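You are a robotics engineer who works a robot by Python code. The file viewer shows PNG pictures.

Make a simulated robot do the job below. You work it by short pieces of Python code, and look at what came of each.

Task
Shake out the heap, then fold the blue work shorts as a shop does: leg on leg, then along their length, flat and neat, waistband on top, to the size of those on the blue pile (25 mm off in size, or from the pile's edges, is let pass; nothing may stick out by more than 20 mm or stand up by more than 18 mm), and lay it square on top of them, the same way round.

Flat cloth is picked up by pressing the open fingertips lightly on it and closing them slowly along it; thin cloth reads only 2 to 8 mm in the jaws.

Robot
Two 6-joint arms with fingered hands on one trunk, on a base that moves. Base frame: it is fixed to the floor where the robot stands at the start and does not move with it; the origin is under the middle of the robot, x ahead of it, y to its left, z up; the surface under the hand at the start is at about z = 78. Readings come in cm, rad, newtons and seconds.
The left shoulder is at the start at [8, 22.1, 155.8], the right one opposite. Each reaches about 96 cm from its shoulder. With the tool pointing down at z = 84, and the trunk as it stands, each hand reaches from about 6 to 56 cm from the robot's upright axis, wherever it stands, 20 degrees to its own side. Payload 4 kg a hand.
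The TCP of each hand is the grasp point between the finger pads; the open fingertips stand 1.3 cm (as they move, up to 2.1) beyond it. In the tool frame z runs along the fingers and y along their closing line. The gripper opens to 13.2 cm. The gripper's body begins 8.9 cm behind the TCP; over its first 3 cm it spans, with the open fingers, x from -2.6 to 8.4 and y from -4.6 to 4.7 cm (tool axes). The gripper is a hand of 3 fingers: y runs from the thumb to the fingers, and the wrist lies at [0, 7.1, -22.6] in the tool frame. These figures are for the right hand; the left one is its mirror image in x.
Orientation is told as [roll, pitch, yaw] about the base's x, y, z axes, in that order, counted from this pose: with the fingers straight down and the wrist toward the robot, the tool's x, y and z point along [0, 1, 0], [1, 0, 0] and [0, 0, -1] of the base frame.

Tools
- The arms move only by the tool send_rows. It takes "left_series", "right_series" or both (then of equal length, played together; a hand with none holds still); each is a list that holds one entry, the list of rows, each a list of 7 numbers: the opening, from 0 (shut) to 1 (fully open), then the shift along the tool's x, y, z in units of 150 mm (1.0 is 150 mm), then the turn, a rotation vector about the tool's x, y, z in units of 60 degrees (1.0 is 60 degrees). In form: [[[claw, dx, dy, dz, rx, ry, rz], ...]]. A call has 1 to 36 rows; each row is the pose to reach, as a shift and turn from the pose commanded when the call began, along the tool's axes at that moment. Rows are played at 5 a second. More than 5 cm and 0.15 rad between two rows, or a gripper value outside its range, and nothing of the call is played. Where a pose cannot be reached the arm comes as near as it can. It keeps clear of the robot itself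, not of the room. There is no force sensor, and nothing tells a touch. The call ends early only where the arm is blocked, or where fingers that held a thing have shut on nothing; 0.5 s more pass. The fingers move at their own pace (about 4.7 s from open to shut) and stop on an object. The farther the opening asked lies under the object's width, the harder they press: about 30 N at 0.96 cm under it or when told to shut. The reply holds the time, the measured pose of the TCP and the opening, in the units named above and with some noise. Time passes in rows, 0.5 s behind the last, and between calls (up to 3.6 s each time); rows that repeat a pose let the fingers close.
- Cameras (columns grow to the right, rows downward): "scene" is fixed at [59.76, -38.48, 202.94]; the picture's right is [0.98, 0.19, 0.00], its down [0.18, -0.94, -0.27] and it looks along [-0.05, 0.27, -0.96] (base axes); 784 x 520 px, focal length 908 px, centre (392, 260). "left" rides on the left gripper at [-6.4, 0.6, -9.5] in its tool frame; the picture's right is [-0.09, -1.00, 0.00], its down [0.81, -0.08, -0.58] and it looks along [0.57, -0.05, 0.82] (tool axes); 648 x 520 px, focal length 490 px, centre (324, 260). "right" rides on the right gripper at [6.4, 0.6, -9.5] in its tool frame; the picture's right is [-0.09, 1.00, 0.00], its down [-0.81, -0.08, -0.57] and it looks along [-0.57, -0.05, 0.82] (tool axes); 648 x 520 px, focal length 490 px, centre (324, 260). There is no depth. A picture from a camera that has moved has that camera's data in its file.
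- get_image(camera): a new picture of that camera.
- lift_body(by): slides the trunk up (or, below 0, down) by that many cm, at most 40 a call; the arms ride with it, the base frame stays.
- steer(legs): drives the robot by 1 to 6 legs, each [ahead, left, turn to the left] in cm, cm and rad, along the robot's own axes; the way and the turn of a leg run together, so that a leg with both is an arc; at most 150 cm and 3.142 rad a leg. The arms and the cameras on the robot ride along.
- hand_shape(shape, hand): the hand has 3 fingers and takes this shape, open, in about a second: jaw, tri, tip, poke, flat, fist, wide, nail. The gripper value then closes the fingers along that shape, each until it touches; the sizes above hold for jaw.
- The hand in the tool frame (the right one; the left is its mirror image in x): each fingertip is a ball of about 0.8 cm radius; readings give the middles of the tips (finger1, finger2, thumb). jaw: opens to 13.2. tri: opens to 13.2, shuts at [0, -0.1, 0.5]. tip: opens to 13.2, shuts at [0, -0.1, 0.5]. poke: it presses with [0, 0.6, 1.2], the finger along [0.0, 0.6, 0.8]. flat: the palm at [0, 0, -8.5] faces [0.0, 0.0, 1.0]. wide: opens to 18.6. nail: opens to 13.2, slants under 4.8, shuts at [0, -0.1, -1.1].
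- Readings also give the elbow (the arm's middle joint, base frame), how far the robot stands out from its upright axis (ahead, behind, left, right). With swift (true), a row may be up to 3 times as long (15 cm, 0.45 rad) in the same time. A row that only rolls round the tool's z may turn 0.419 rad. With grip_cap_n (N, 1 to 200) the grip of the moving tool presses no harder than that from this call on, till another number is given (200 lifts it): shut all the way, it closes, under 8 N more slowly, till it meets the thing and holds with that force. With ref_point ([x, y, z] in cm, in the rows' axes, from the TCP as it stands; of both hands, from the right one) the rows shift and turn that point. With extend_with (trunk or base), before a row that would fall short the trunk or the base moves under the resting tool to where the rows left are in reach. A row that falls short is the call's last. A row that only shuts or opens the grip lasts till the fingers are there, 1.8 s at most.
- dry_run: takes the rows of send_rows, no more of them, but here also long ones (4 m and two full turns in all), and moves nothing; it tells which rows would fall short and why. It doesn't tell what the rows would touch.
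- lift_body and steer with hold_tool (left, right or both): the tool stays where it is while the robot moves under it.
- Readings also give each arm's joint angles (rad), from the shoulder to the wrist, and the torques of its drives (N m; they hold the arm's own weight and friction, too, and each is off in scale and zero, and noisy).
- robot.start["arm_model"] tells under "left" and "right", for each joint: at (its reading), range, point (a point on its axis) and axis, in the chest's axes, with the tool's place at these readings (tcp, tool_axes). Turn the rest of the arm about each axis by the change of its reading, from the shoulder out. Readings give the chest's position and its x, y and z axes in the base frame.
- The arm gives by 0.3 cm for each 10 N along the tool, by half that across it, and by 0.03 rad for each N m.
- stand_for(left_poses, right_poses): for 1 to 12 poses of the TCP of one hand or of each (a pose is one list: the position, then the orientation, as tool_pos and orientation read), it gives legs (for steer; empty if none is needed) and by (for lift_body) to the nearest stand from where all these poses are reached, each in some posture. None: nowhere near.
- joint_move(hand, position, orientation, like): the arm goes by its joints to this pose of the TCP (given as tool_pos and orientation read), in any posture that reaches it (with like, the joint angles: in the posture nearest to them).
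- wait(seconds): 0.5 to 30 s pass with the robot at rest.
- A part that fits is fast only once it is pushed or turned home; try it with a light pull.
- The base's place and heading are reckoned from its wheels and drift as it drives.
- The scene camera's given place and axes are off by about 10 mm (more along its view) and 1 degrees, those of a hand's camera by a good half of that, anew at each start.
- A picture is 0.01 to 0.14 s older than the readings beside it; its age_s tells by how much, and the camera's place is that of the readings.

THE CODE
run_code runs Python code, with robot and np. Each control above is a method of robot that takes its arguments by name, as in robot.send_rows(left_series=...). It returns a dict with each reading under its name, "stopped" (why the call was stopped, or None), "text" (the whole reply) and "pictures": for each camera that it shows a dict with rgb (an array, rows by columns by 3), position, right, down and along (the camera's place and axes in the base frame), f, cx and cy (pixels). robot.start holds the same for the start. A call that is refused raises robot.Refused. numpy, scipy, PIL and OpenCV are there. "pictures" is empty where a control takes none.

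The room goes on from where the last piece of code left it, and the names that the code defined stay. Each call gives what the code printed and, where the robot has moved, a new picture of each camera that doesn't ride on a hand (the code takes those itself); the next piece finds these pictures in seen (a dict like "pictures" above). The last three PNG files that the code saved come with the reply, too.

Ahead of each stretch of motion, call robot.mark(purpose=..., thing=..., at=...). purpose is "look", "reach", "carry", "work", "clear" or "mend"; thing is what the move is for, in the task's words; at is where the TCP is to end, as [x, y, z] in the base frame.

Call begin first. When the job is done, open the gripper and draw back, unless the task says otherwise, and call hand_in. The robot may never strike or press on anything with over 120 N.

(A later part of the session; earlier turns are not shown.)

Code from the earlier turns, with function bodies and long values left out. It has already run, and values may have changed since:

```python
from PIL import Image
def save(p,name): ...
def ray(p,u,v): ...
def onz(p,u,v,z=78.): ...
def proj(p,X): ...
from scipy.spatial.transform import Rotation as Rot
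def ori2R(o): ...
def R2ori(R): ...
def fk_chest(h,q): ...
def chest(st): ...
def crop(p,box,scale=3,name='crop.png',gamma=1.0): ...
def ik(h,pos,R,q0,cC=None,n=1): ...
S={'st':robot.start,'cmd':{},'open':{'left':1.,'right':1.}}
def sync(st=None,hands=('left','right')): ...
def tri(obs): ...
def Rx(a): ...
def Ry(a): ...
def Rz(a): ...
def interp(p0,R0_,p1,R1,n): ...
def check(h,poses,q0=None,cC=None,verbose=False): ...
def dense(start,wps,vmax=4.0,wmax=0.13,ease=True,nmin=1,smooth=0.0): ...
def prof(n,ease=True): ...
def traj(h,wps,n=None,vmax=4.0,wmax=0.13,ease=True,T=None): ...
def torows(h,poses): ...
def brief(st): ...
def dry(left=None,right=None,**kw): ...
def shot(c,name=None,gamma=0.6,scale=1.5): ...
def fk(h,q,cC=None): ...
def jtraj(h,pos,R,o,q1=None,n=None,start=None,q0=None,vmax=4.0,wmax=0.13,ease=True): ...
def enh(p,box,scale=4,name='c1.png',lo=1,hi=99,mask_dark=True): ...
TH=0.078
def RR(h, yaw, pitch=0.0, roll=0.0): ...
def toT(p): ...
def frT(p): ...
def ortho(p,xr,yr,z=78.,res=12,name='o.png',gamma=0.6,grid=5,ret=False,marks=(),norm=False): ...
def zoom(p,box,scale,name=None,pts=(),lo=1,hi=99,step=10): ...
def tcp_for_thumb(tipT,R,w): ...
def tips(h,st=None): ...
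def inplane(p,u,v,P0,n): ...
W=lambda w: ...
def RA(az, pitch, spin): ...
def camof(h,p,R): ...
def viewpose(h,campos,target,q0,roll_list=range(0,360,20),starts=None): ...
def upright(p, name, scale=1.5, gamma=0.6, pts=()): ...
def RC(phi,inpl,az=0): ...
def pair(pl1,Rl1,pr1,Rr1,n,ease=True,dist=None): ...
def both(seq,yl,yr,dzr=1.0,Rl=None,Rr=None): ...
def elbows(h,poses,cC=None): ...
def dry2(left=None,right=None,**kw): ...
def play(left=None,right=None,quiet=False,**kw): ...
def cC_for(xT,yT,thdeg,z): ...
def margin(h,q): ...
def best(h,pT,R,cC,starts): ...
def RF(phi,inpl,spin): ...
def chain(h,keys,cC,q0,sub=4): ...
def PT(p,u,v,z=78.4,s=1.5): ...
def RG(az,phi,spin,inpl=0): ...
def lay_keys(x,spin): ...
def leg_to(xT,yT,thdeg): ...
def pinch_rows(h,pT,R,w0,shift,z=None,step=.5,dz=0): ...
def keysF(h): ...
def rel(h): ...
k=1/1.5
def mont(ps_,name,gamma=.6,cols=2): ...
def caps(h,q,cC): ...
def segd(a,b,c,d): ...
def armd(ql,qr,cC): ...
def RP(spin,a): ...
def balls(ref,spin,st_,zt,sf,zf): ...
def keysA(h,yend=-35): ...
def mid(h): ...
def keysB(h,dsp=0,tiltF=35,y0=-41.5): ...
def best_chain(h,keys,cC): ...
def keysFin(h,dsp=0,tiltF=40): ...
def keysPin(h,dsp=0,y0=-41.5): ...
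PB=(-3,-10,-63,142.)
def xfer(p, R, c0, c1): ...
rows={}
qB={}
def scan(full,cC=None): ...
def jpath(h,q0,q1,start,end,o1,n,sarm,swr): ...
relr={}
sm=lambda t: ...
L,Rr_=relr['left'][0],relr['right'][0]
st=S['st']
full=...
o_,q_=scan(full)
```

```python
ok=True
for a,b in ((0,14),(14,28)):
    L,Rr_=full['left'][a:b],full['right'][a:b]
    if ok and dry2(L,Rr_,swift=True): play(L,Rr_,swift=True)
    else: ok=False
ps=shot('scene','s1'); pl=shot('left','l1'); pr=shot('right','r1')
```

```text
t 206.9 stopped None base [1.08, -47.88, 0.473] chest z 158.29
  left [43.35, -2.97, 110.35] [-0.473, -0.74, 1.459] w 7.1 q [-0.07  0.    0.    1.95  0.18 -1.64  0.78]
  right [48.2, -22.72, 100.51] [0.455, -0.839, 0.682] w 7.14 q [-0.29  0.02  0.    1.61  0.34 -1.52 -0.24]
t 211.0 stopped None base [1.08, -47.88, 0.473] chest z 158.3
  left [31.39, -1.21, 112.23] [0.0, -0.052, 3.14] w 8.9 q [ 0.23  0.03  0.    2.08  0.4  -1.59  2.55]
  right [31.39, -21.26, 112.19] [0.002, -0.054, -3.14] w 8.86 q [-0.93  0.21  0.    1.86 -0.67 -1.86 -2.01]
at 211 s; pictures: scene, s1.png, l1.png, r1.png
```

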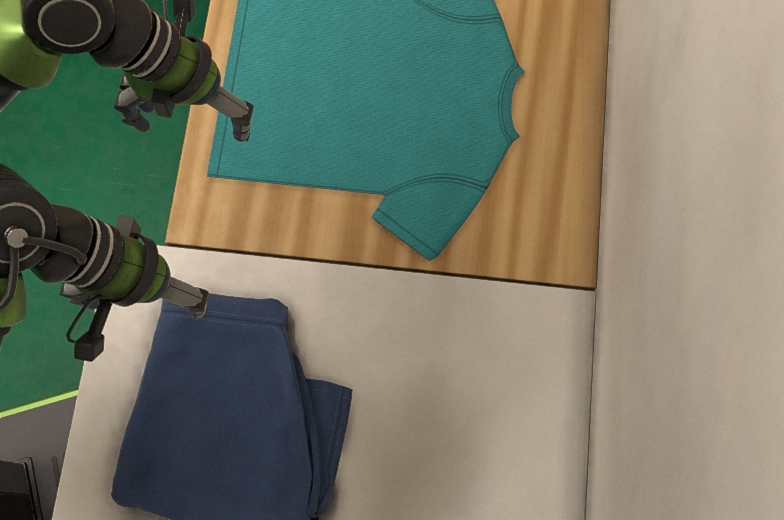

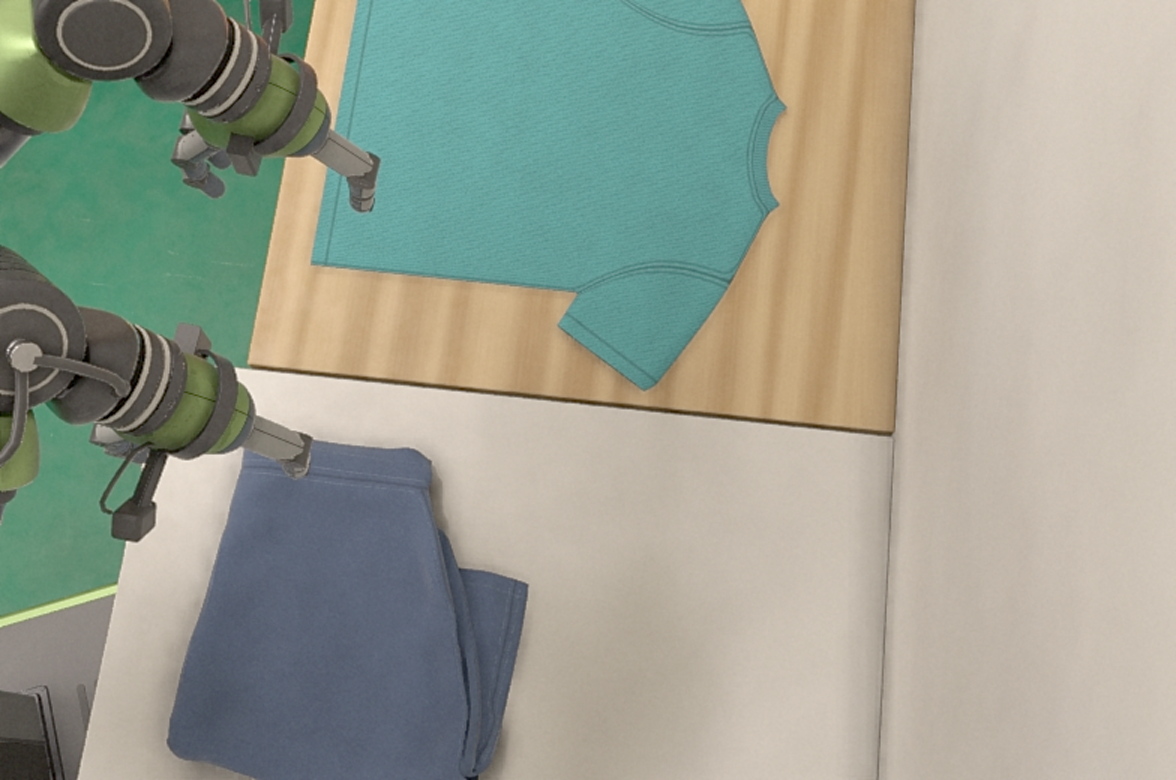

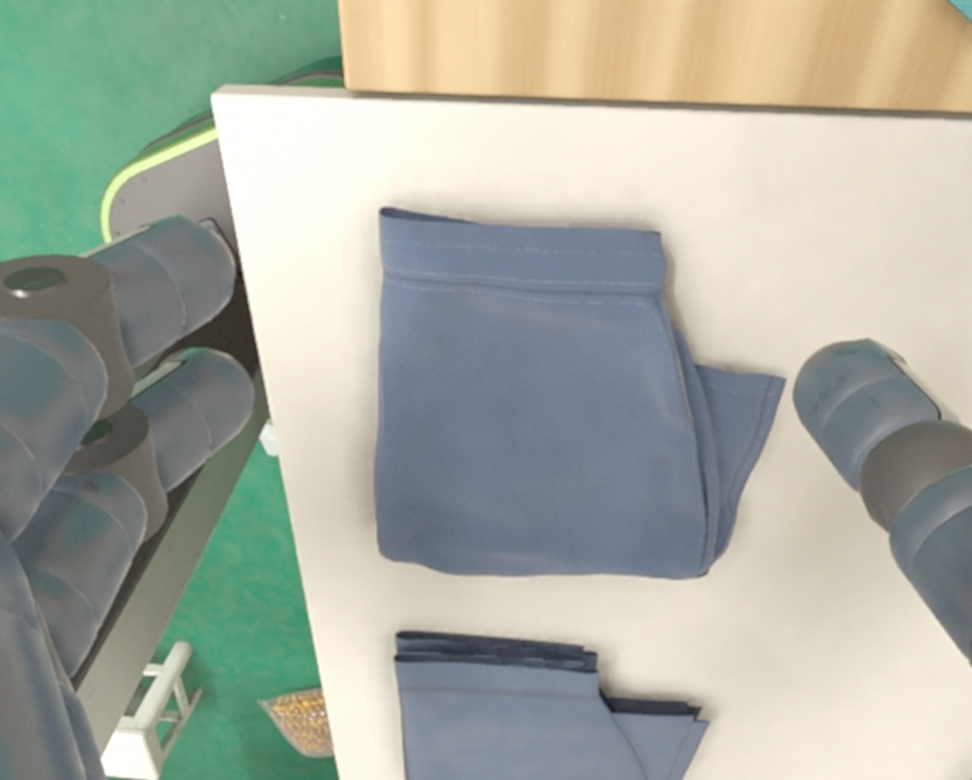

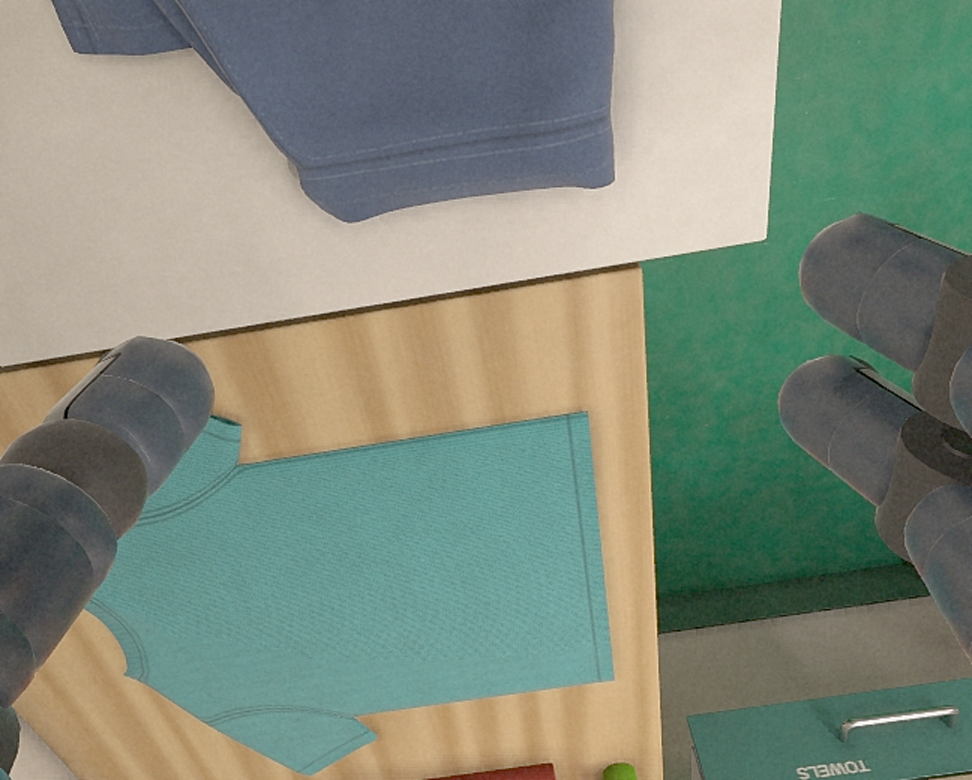

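```python
PL2,PR2,PS2=pl,pr,ps
ortho(pl,(14,56),(-70,-8),z=79.8,res=16,name='o1.png')
zoom(pl,(230,120,540,300),4,'z1.png')
ortho(ps,(14,56),(-48,-8),z=79.8,res=20,name='o2.png')
```

```text
at 211 s; pictures: o1.png, z1.png, o2.png
```

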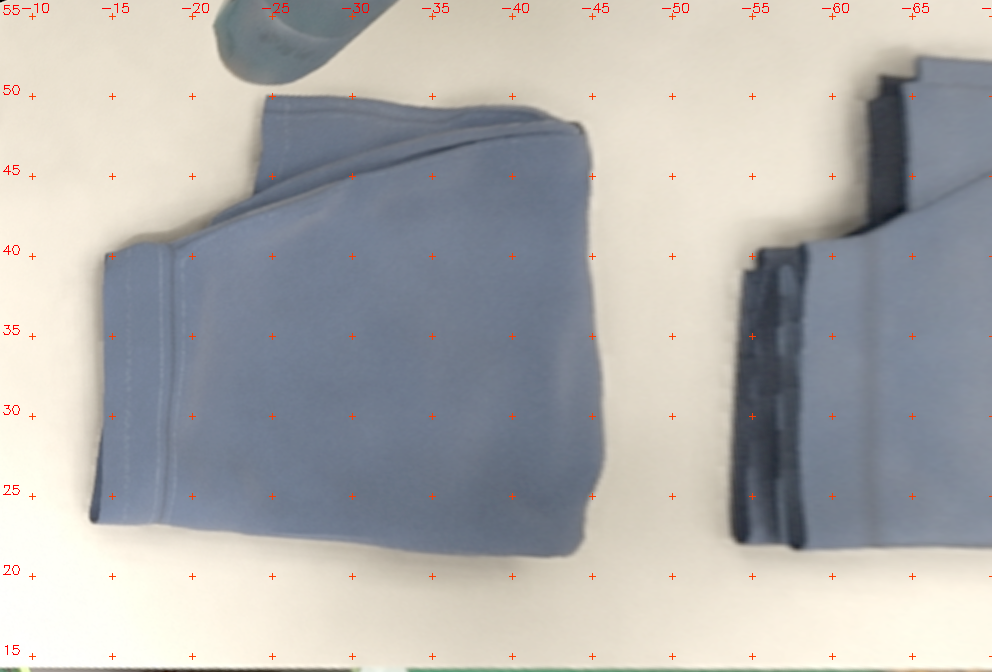

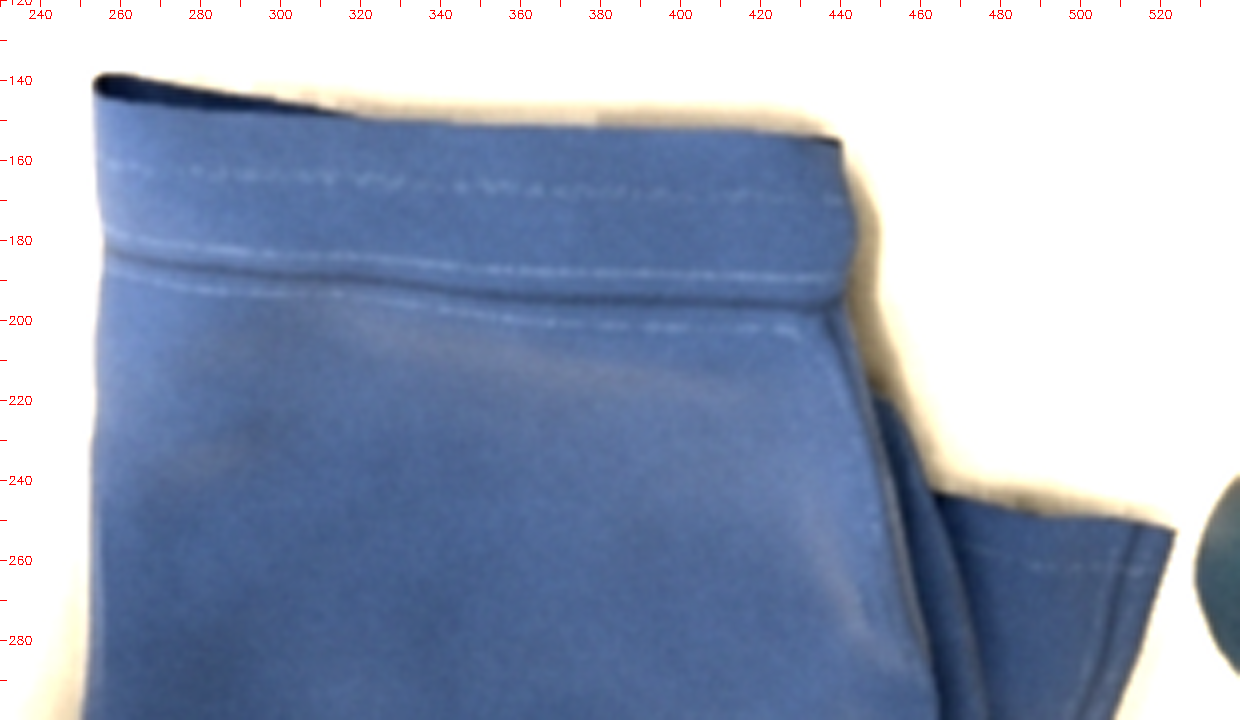

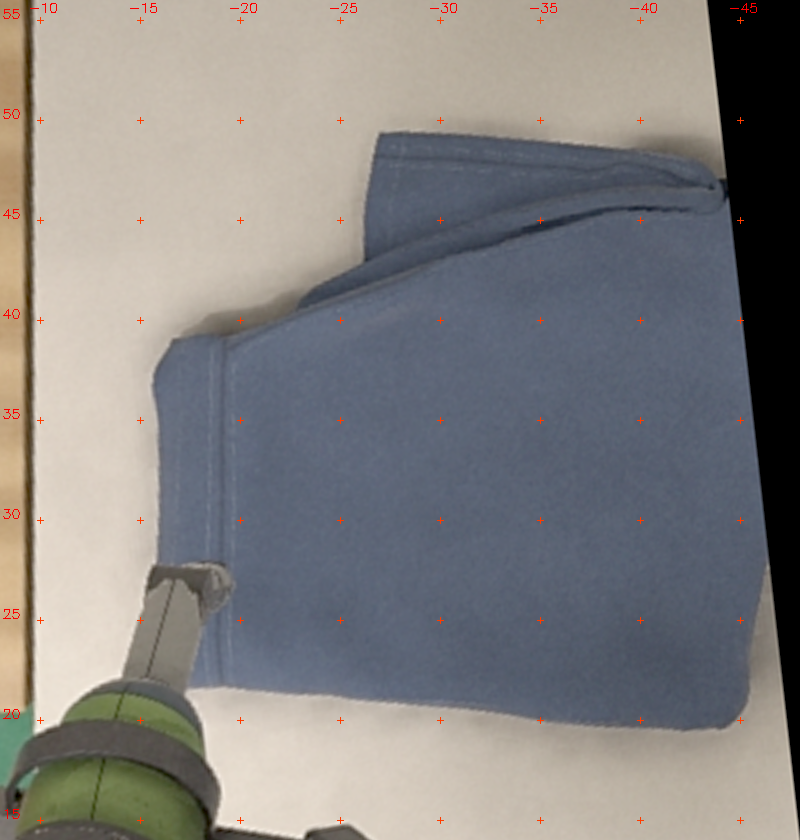

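```python
robot.mark(purpose='reach',thing='blue work shorts (folded edge, to carry them onto the pile)',at=list(map(float,frT([34,-41,96]))))
st=robot.steer(legs=[leg_to(*PB[:3])]); sync(st); brief(st)
b=st['robot x, y, heading']; print(toT([b[0],b[1],0]),np.degrees(b[2]-TH))
print({h:toT(S['cmd'][h][0]) for h in ('left','right')})
ps=shot('scene','s1'); pl=shot('left','l1'); pr=shot('right','r1')
```

```text
t 215.2 stopped None base [-2.17, -9.1, -1.054] chest z 158.3
  left [45.71, -37.86, 112.27] [-0.002, -0.052, 1.609] w 8.9 q [ 0.23  0.03  0.    2.09  0.4  -1.59  2.55]
  right [25.68, -38.65, 112.19] [0.002, -0.056, 1.611] w 8.86 q [-0.92  0.2   0.    1.86 -0.66 -1.86 -2.01]
[-2.87 -8.9   0.  ] -64.85882240880919
{'left': array([ 42.62, -41.31, 112.27]), 'right': array([ 22.59, -40.53, 112.19])}
at 215 s; pictures: scene, s1.png, l1.png, r1.png
```

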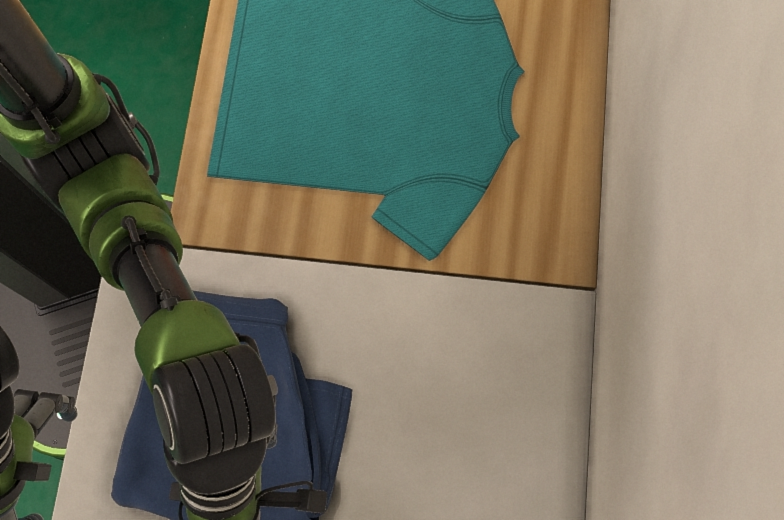

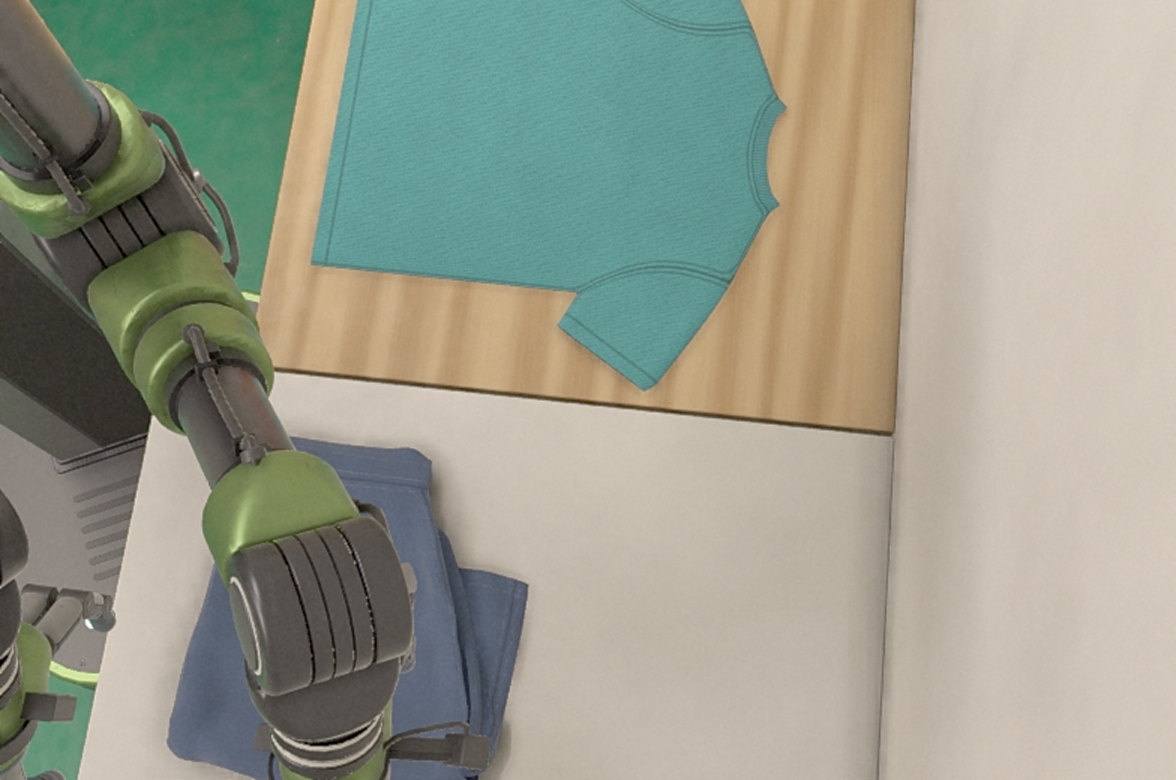

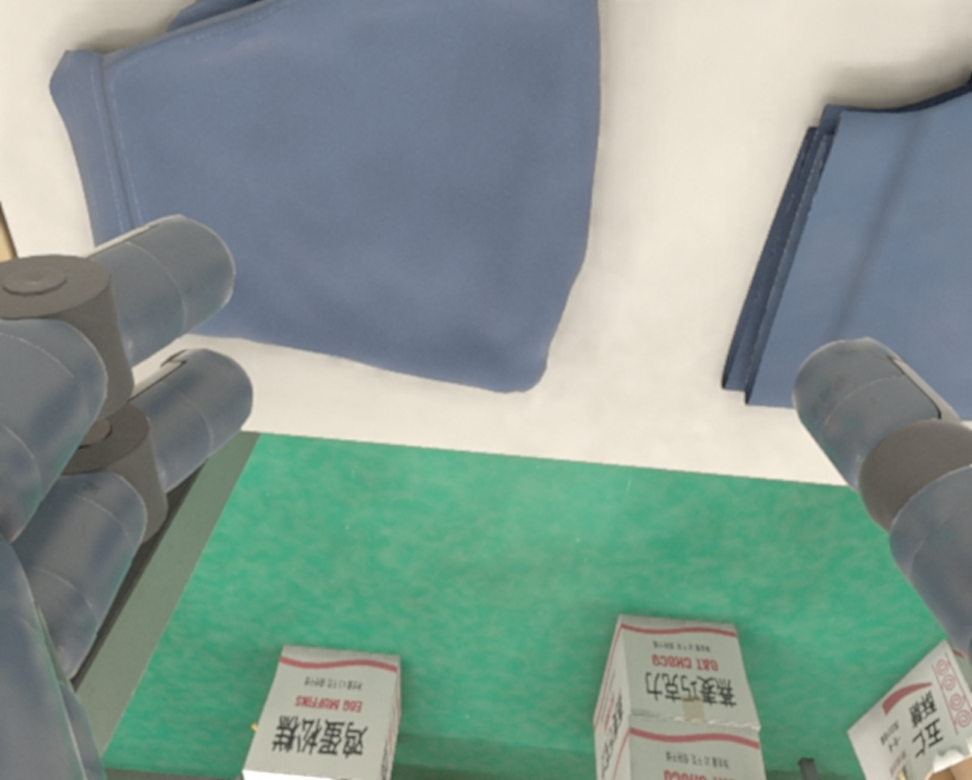

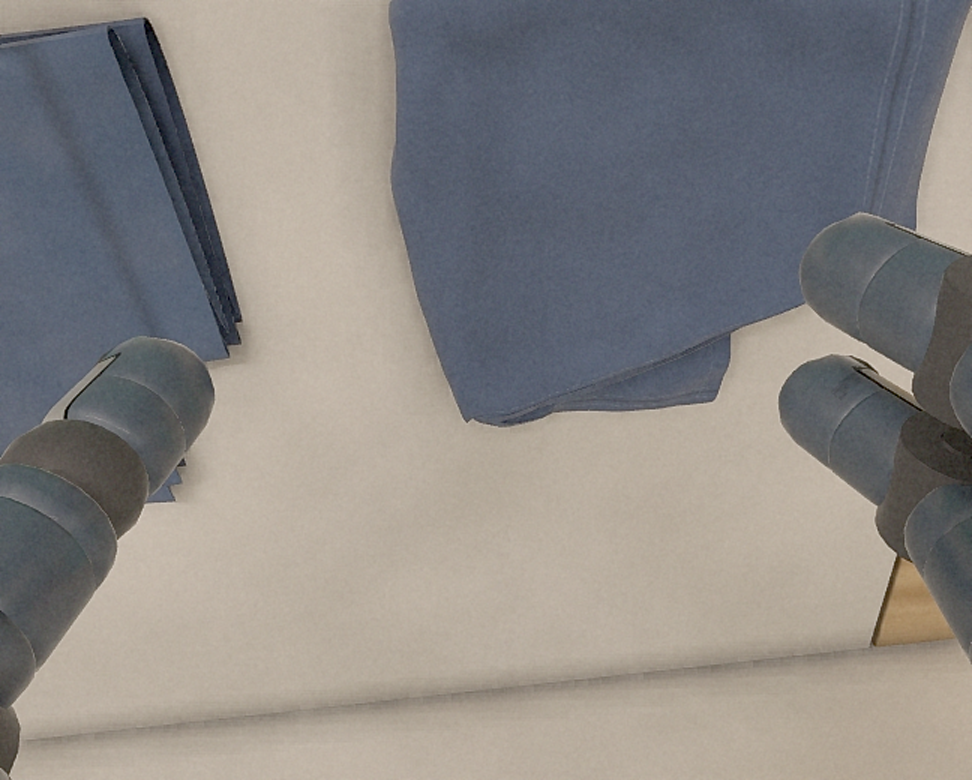

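```python
PL3,PR3=pl,pr
ortho(pr,(14,56),(-70,-8),z=80.3,res=16,name='o1.png')
ortho(pl,(8,50),(-70,-8),z=80.3,res=16,name='o2.png')
print('pile top rim near corner R',PT(pr,109,27,80.8),'far',PT(pr,229,358,80.8))
print('pile top rim near corner L',PT(pl,747,403,80.8),'far',PT(pl,842,111,80.8))
print('table edge L',PT(pl,260,433,78),PT(pl,845,486,78))
print('wall R',PT(pr,30,740,78),PT(pr,875,646,78),'gap',PT(pr,895,560,78))
print('leg corner R',PT(pr,715,401,78.6))
for nm,a,b in (('pile near',(747,403),(109,27)),('pile far',(842,111),(229,358))):
    X,e=tri([(pl,a[0]*k,a[1]*k),(pr,b[0]*k,b[1]*k)]); print(nm,toT(X),e)
```

```text
pile top rim near corner R [ 20.03 -57.36  80.8 ] far [ 39.49 -57.85  80.8 ]
pile top rim near corner L [ 20.97 -58.39  80.8 ] far [ 39.94 -58.52  80.8 ]
table edge L [ 12.91 -23.57  78.  ] [ 11.97 -68.91  78.  ]
wall R [ 81.96 -93.5   78.  ] [84.17 -7.44 78.  ] gap [71.41 -7.83 78.  ]
leg corner R [ 50.1  -25.31  78.6 ]
pile near [ 20.17 -58.43  79.45] [array([-4.7, -1.4]), array([-6.5,  1.2])]
pile far [ 39.86 -58.41  80.27] [array([-4.1, -0.7]), array([-3.1,  1. ])]
at 215 s; pictures: o1.png, o2.png
```

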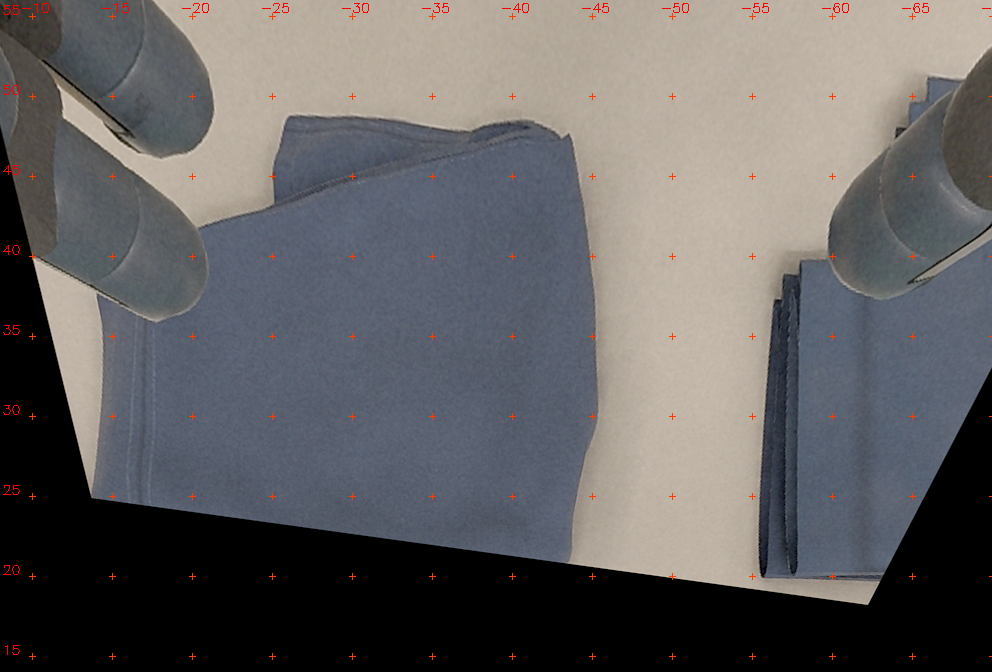

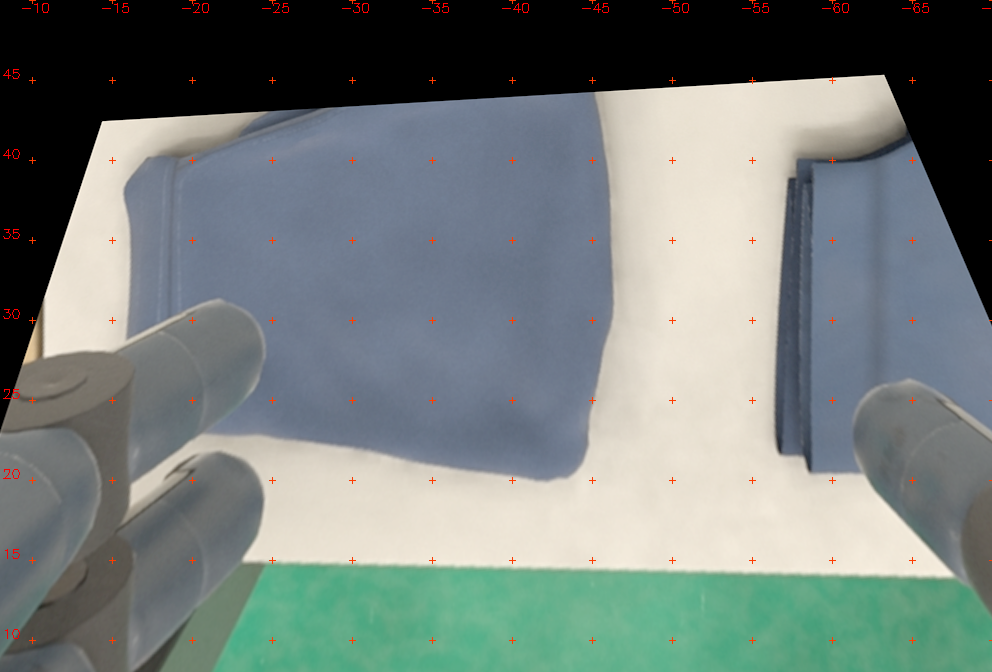

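```python
st=robot.lift_body(by=-16.3); sync(st)
PBn={'left':((42.4,-44.6),90),'right':((24.3,-44.3),90)}
rows={}
for h in PBn:
    ref,sp=PBn[h]
    p,R,w=balls(ref,sp,-2.4,78.72,8.0,79.95); print(h,toT(p),w)
    rows[h]=traj(h,[(p+[0,0,6],R,W(w)),(p+[0,0,2],R,W(w)),(p,R,W(w))],n=9,T=[3,2,2])
    print(check(h,rows[h]))
o_,q_=scan(rows); print(o_[:,0].min())
pl=shot('left','l2'); pr=shot('right','r2'); PL4,PR4=pl,pr
ortho(pr,(14,56),(-62,-20),z=80.0,res=16,name='o1.png')
```

```text
left [ 42.4  -41.81  79.8 ] 8.772482991153531
(array([ 0.18, -0.01,  0.  ,  1.64,  0.34, -1.18,  2.47]), np.float64(0.0), np.float64(0.09))
right [ 24.3  -41.51  79.8 ] 8.772482991153531
(array([-0.87,  0.2 ,  0.  ,  1.39, -0.55, -1.45, -1.81]), np.float64(0.0), np.float64(0.1))
4.849396777541275
at 218 s; pictures: scene, l2.png, r2.png, o1.png
```

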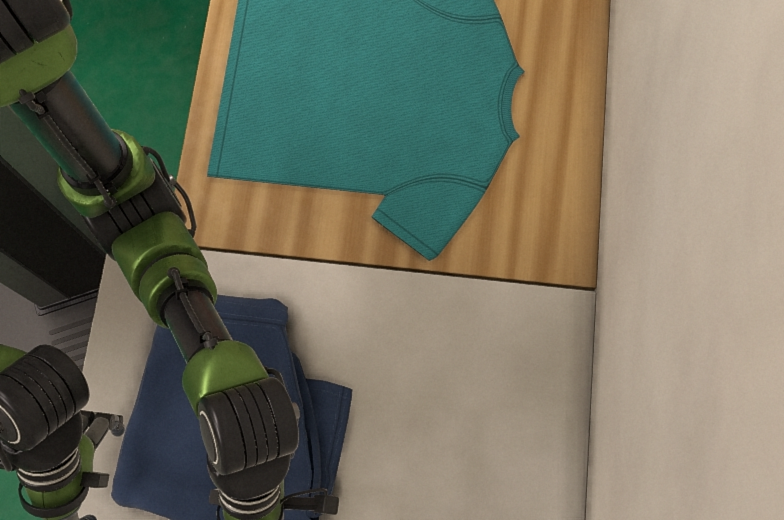

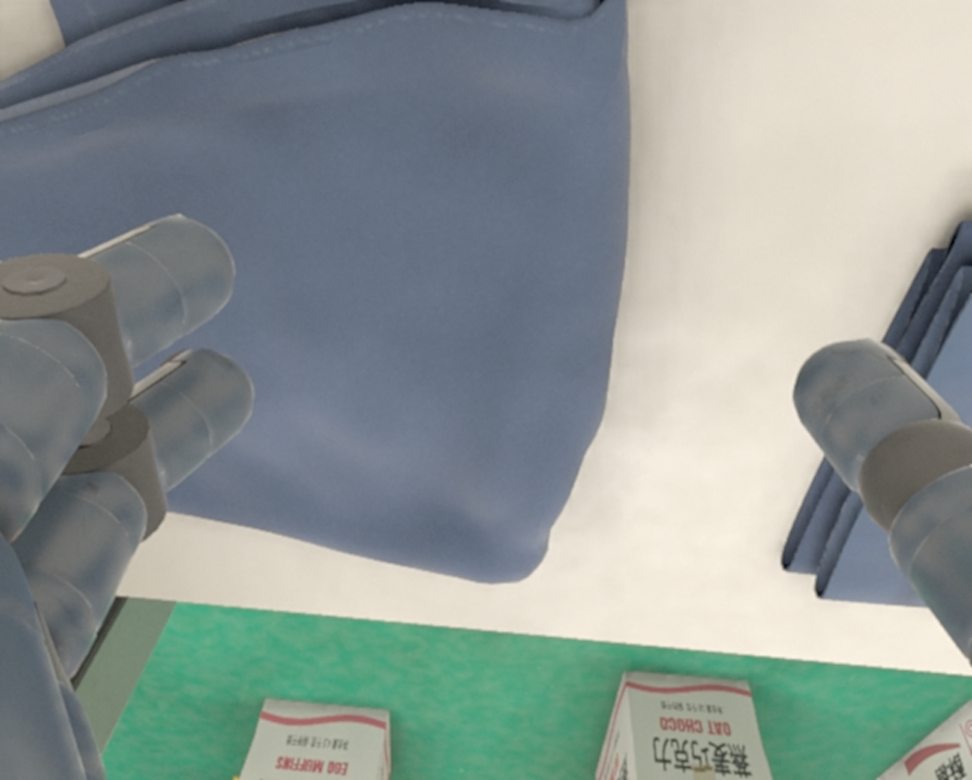

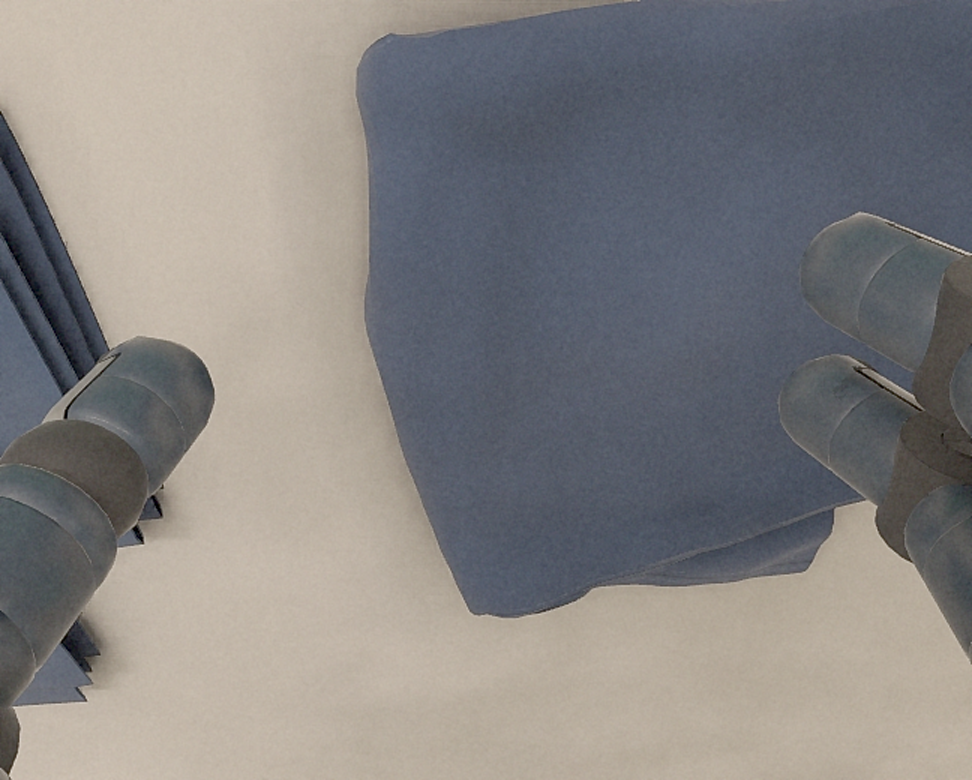

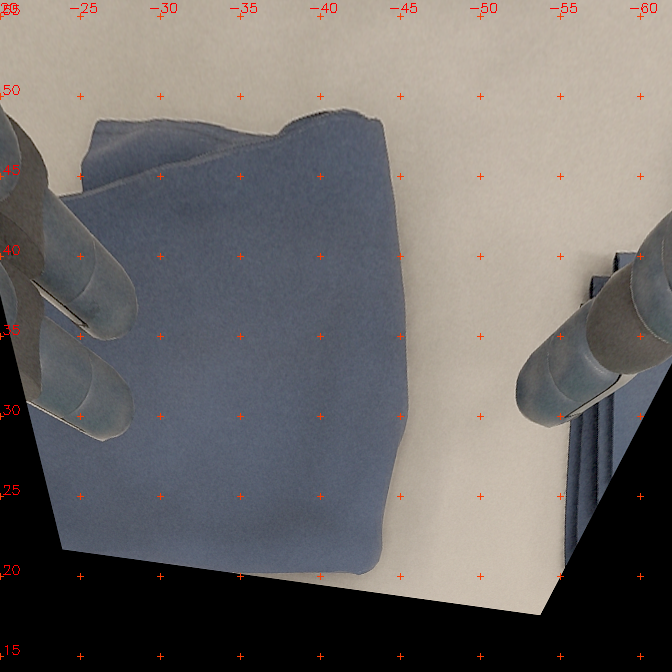

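```python
robot.mark(purpose='reach',thing='blue work shorts (pinch the folded edge, drawing the top half to size)',at=list(map(float,frT([33.3,-42,79.8]))))
for h in PBn:
    ref,sp=PBn[h]
    for f in np.linspace(0,1,8)[1:]:
        p,R,w=balls(ref,sp,-2.4,78.72,8.0-3.0*f,79.95); rows[h].append((p,R,W(w)))
if dry2(rows['left'],rows['right']):
    play(rows['left'],rows['right'])
    print(tips('left')); print(tips('right'))
    ps=shot('scene'); pl=shot('left','l1'); pr=shot('right','r1')
    a=ortho(PS2,(14,56),(-48,-8),z=79.8,res=14,ret=True); b=ortho(ps,(14,56),(-48,-8),z=79.8,res=14,ret=True)
    Image.fromarray((np.clip(np.hstack([a,b])/255.,0,1)**.6*255).astype(np.uint8)).save('o1.png')
```

```text
t 221.4 stopped None base [-2.16, -9.1, -1.054] chest z 142.07
  left [45.57, -39.83, 80.04] [0.0, -0.168, 1.649] w 5.78 q [ 0.15  0.04  0.    1.6   0.3  -1.2   2.52]
  right [27.54, -40.94, 80.01] [-0.003, -0.169, 1.649] w 5.54 q [-0.82  0.22  0.    1.38 -0.5  -1.44 -1.86]
[[ 43.54 -39.37  80.06]
 [ 41.16 -39.34  80.11]
 [ 42.35 -46.74  79.04]]
[[ 23.01 -39.21  80.19]
 [ 25.53 -39.22  80.15]
 [ 24.23 -46.39  79.11]]
at 222 s; pictures: scene, l1.png, r1.png, o1.png
```

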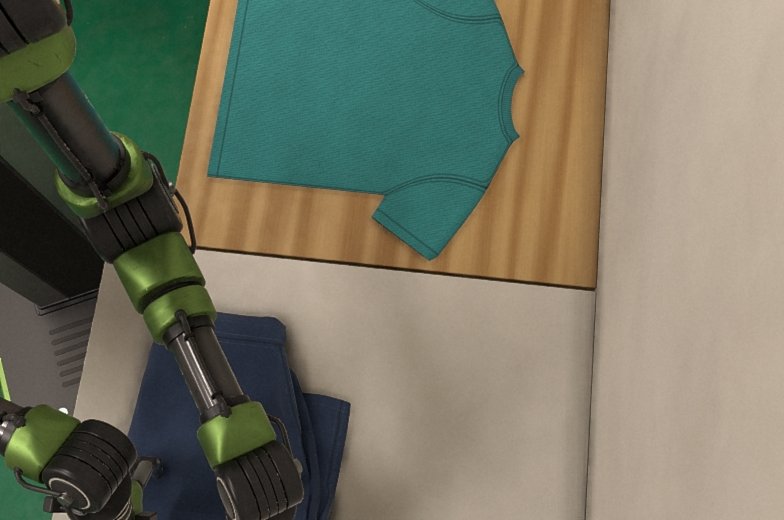

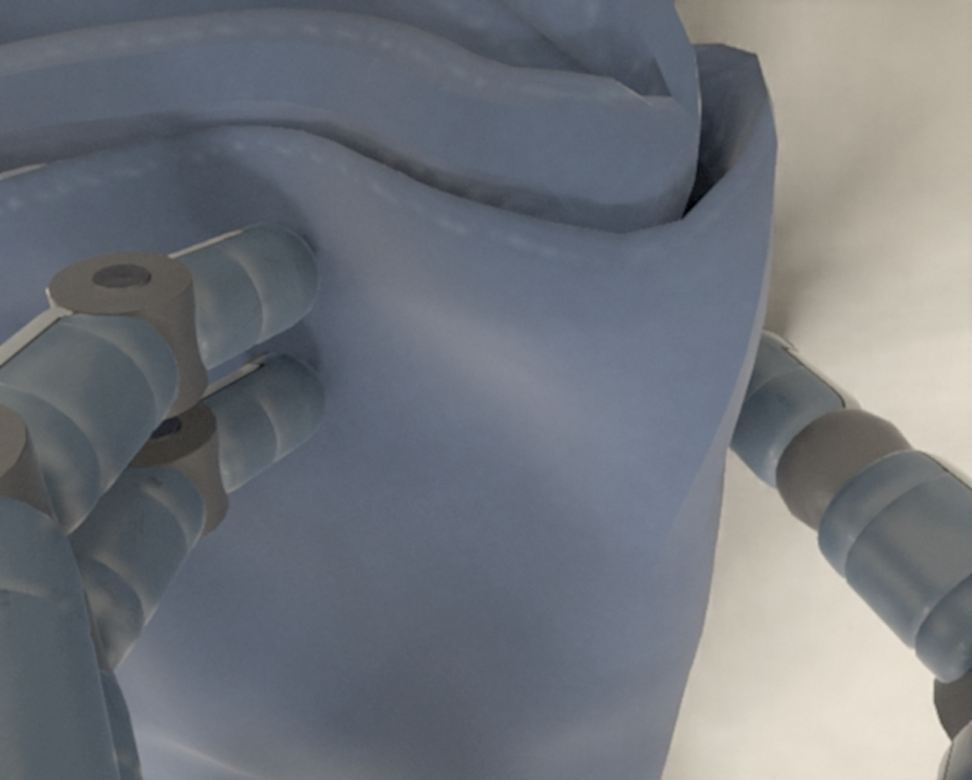

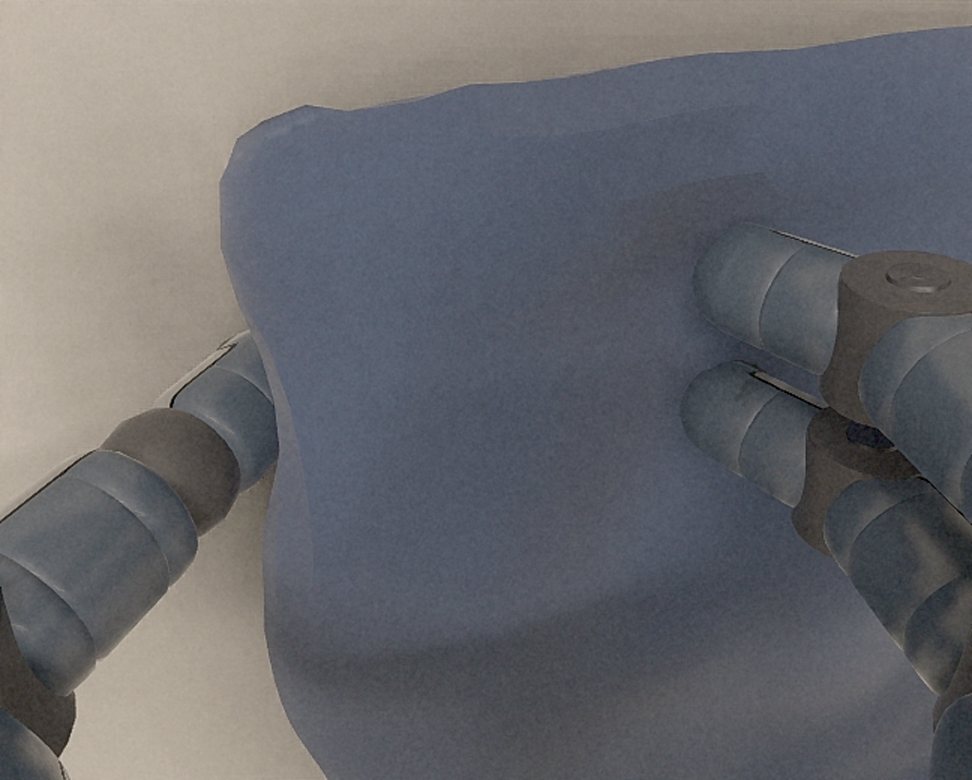

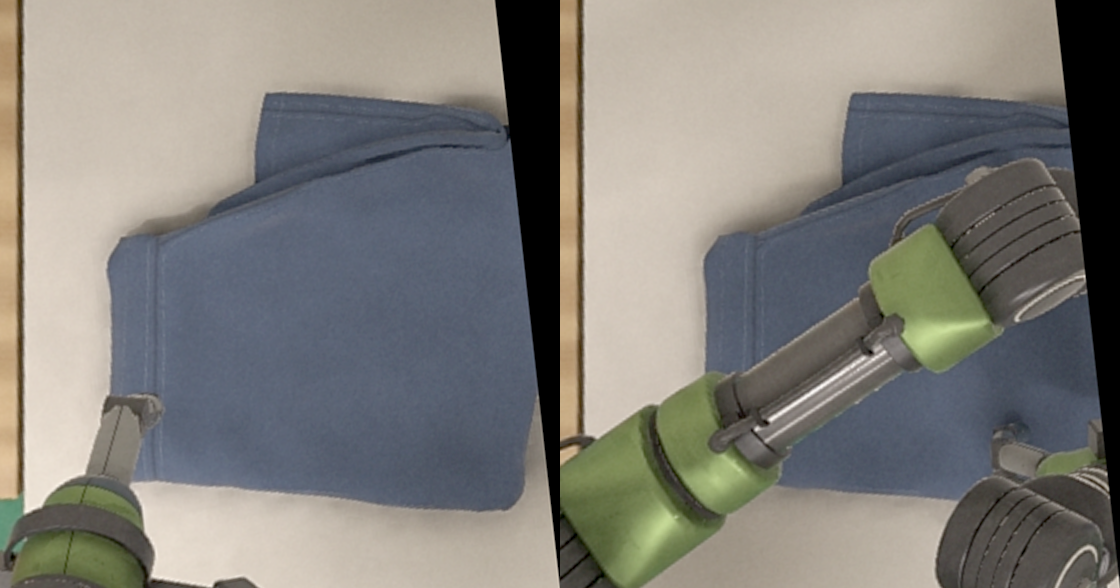

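```python
rows={}
for h in PBn:
    ref,sp=PBn[h]; rr=[]
    for f in np.linspace(0,1,10)[1:]:
        p,R,w=balls(ref,sp,-2.4+2.6*f,78.68,5.0-2.0*f,79.9); rr.append((p,R,W(w)))
    rr+=[(p,R,0.)]*2; rows[h]=rr; print(h,toT(p),w,check(h,rr))
if dry2(rows['left'],rows['right']):
    play(rows['left'],rows['right'])
    print(tips('left')); print(tips('right')); print(S['st']['left_fingertips'],S['st']['right_fingertips'])
    ps=shot('scene'); pl=shot('left','l1'); pr=shot('right','r1')
    a=ortho(PS2,(14,56),(-48,-8),z=79.8,res=14,ret=True); b=ortho(ps,(14,56),(-48,-8),z=79.8,res=14,ret=True)
    Image.fromarray((np.clip(np.hstack([a,b])/255.,0,1)**.6*255).astype(np.uint8)).save('o1.png')
```

```text
left [ 42.4  -43.15  79.73] 1.354242950388849 (array([ 0.07,  0.2 ,  0.  ,  1.39,  0.13, -1.37,  2.62]), np.float64(0.0), np.float64(0.05))
right [ 24.3  -42.85  79.73] 1.354242950388849 (array([-0.69,  0.3 ,  0.  ,  1.26, -0.23, -1.45, -2.  ]), np.float64(0.0), np.float64(0.06))
t 224.3 stopped None base [-2.16, -9.09, -1.054] chest z 142.05
  left [45.58, -39.63, 79.77] [0.0, -0.438, 1.649] w 1.63 q [ 0.07  0.18  0.    1.42  0.13 -1.38  2.63]
  right [27.54, -40.81, 79.81] [-0.004, -0.44, 1.649] w 1.52 q [-0.7   0.28  0.    1.29 -0.23 -1.46 -2.  ]
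[[ 43.54 -41.77  80.03]
 [ 41.17 -41.79  79.91]
 [ 42.35 -43.75  79.4 ]]
[[ 23.07 -41.64  79.95]
 [ 25.49 -41.45  80.05]
 [ 24.3  -43.62  79.35]]
[[-1.19, 1.28, 0.31], [1.18, 1.21, 0.41], [0.0, -0.78, 0.04]] [[1.21, 1.14, 0.38], [-1.21, 1.35, 0.38], [-0.02, -0.91, 0.08]]
at 224 s; pictures: scene, l1.png, r1.png, o1.png
```

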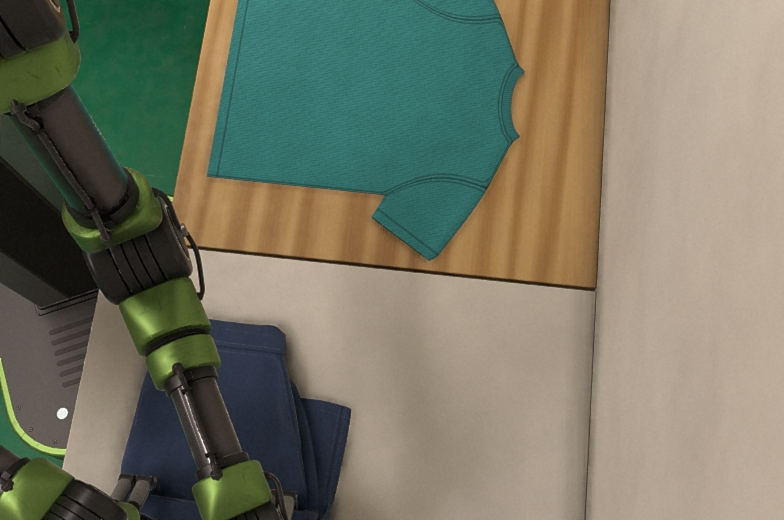

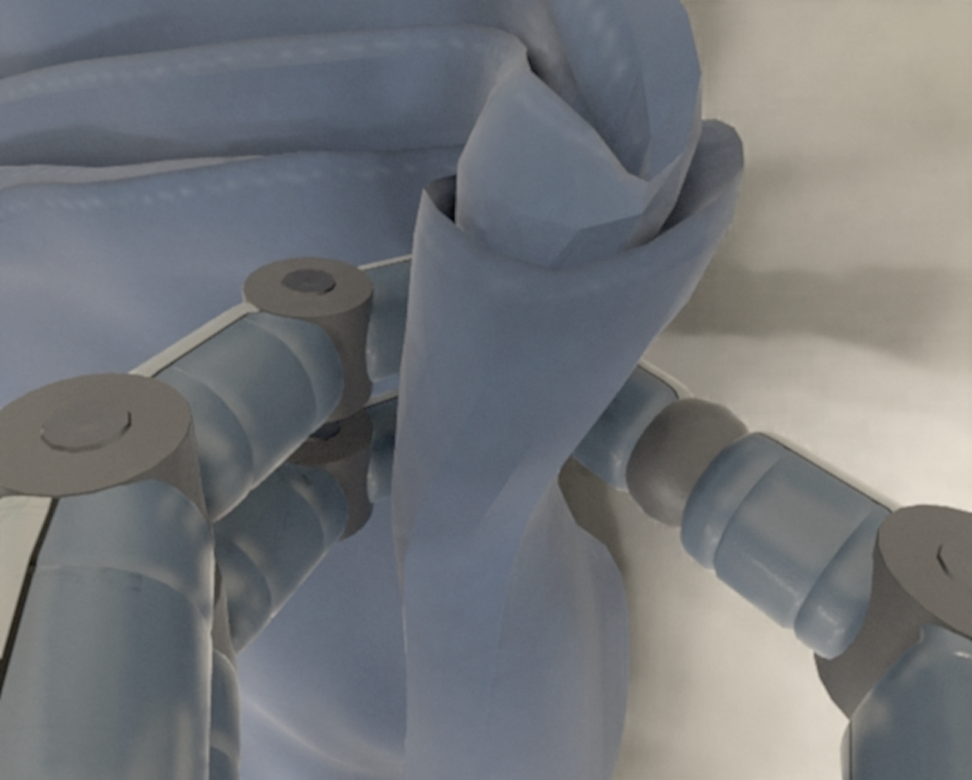

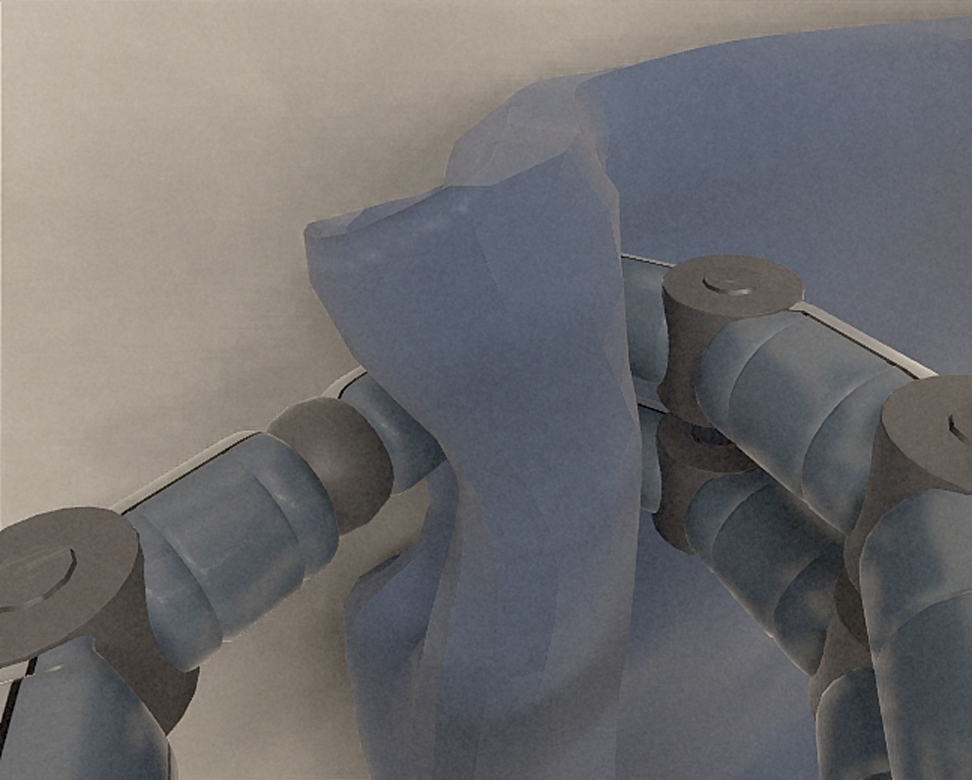

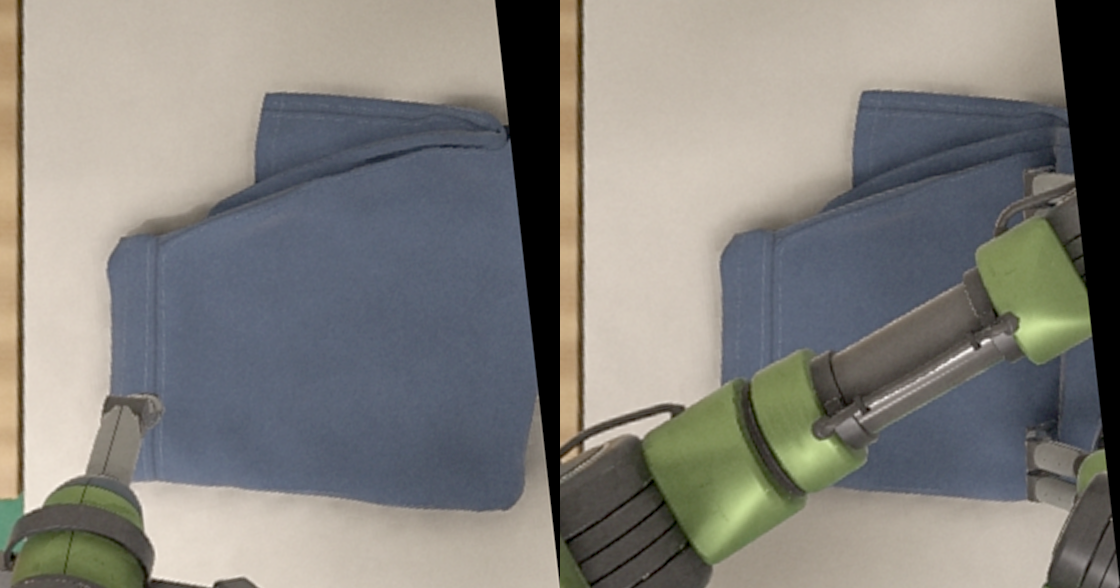

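```python
robot.mark(purpose='carry',thing='blue work shorts (onto the blue pile)',at=list(map(float,frT([32.9,-82.3,83.3]))))
L=traj('left',[(frT([42.4,-44.2,83]),RP(90,-27),0.),(frT([42.4,-45.5,87.5]),RP(90,-28),0.)],n=6)
Rr_=traj('right',[(frT([24.3,-44.0,83]),RP(90,-27),0.),(frT([24.3,-45.4,87.5]),RP(90,-28),0.)],n=6)
print(check('left',L),check('right',Rr_))
if dry2(L,Rr_):
    play(L,Rr_)
    print(S['st']['left_fingertips'],S['st']['right_fingertips'])
    ps=shot('scene','s1'); pl=shot('left','l1'); pr=shot('right','r1')
```

```text
(array([ 0.04,  0.29,  0.  ,  1.49,  0.09, -1.6 ,  2.68]), np.float64(0.0), np.float64(0.05)) (array([-0.63,  0.34,  0.  ,  1.42, -0.18, -1.66, -2.11]), np.float64(0.0), np.float64(0.05))
t 226.0 stopped None base [-2.16, -9.1, -1.054] chest z 142.05
  left [45.77, -42.01, 87.39] [-0.002, -0.485, 1.649] w 1.57 q [ 0.04  0.27  0.    1.52  0.09 -1.6   2.68]
  right [27.73, -43.32, 87.45] [0.0, -0.49, 1.648] w 1.47 q [-0.63  0.32  0.    1.44 -0.18 -1.66 -2.1 ]
[[-1.22, 1.38, 0.39], [1.22, 1.18, 0.4], [0.0, -0.78, 0.04]] [[1.21, 1.14, 0.38], [-1.2, 1.18, 0.44], [-0.02, -0.91, 0.08]]
at 226 s; pictures: scene, s1.png, l1.png, r1.png
```

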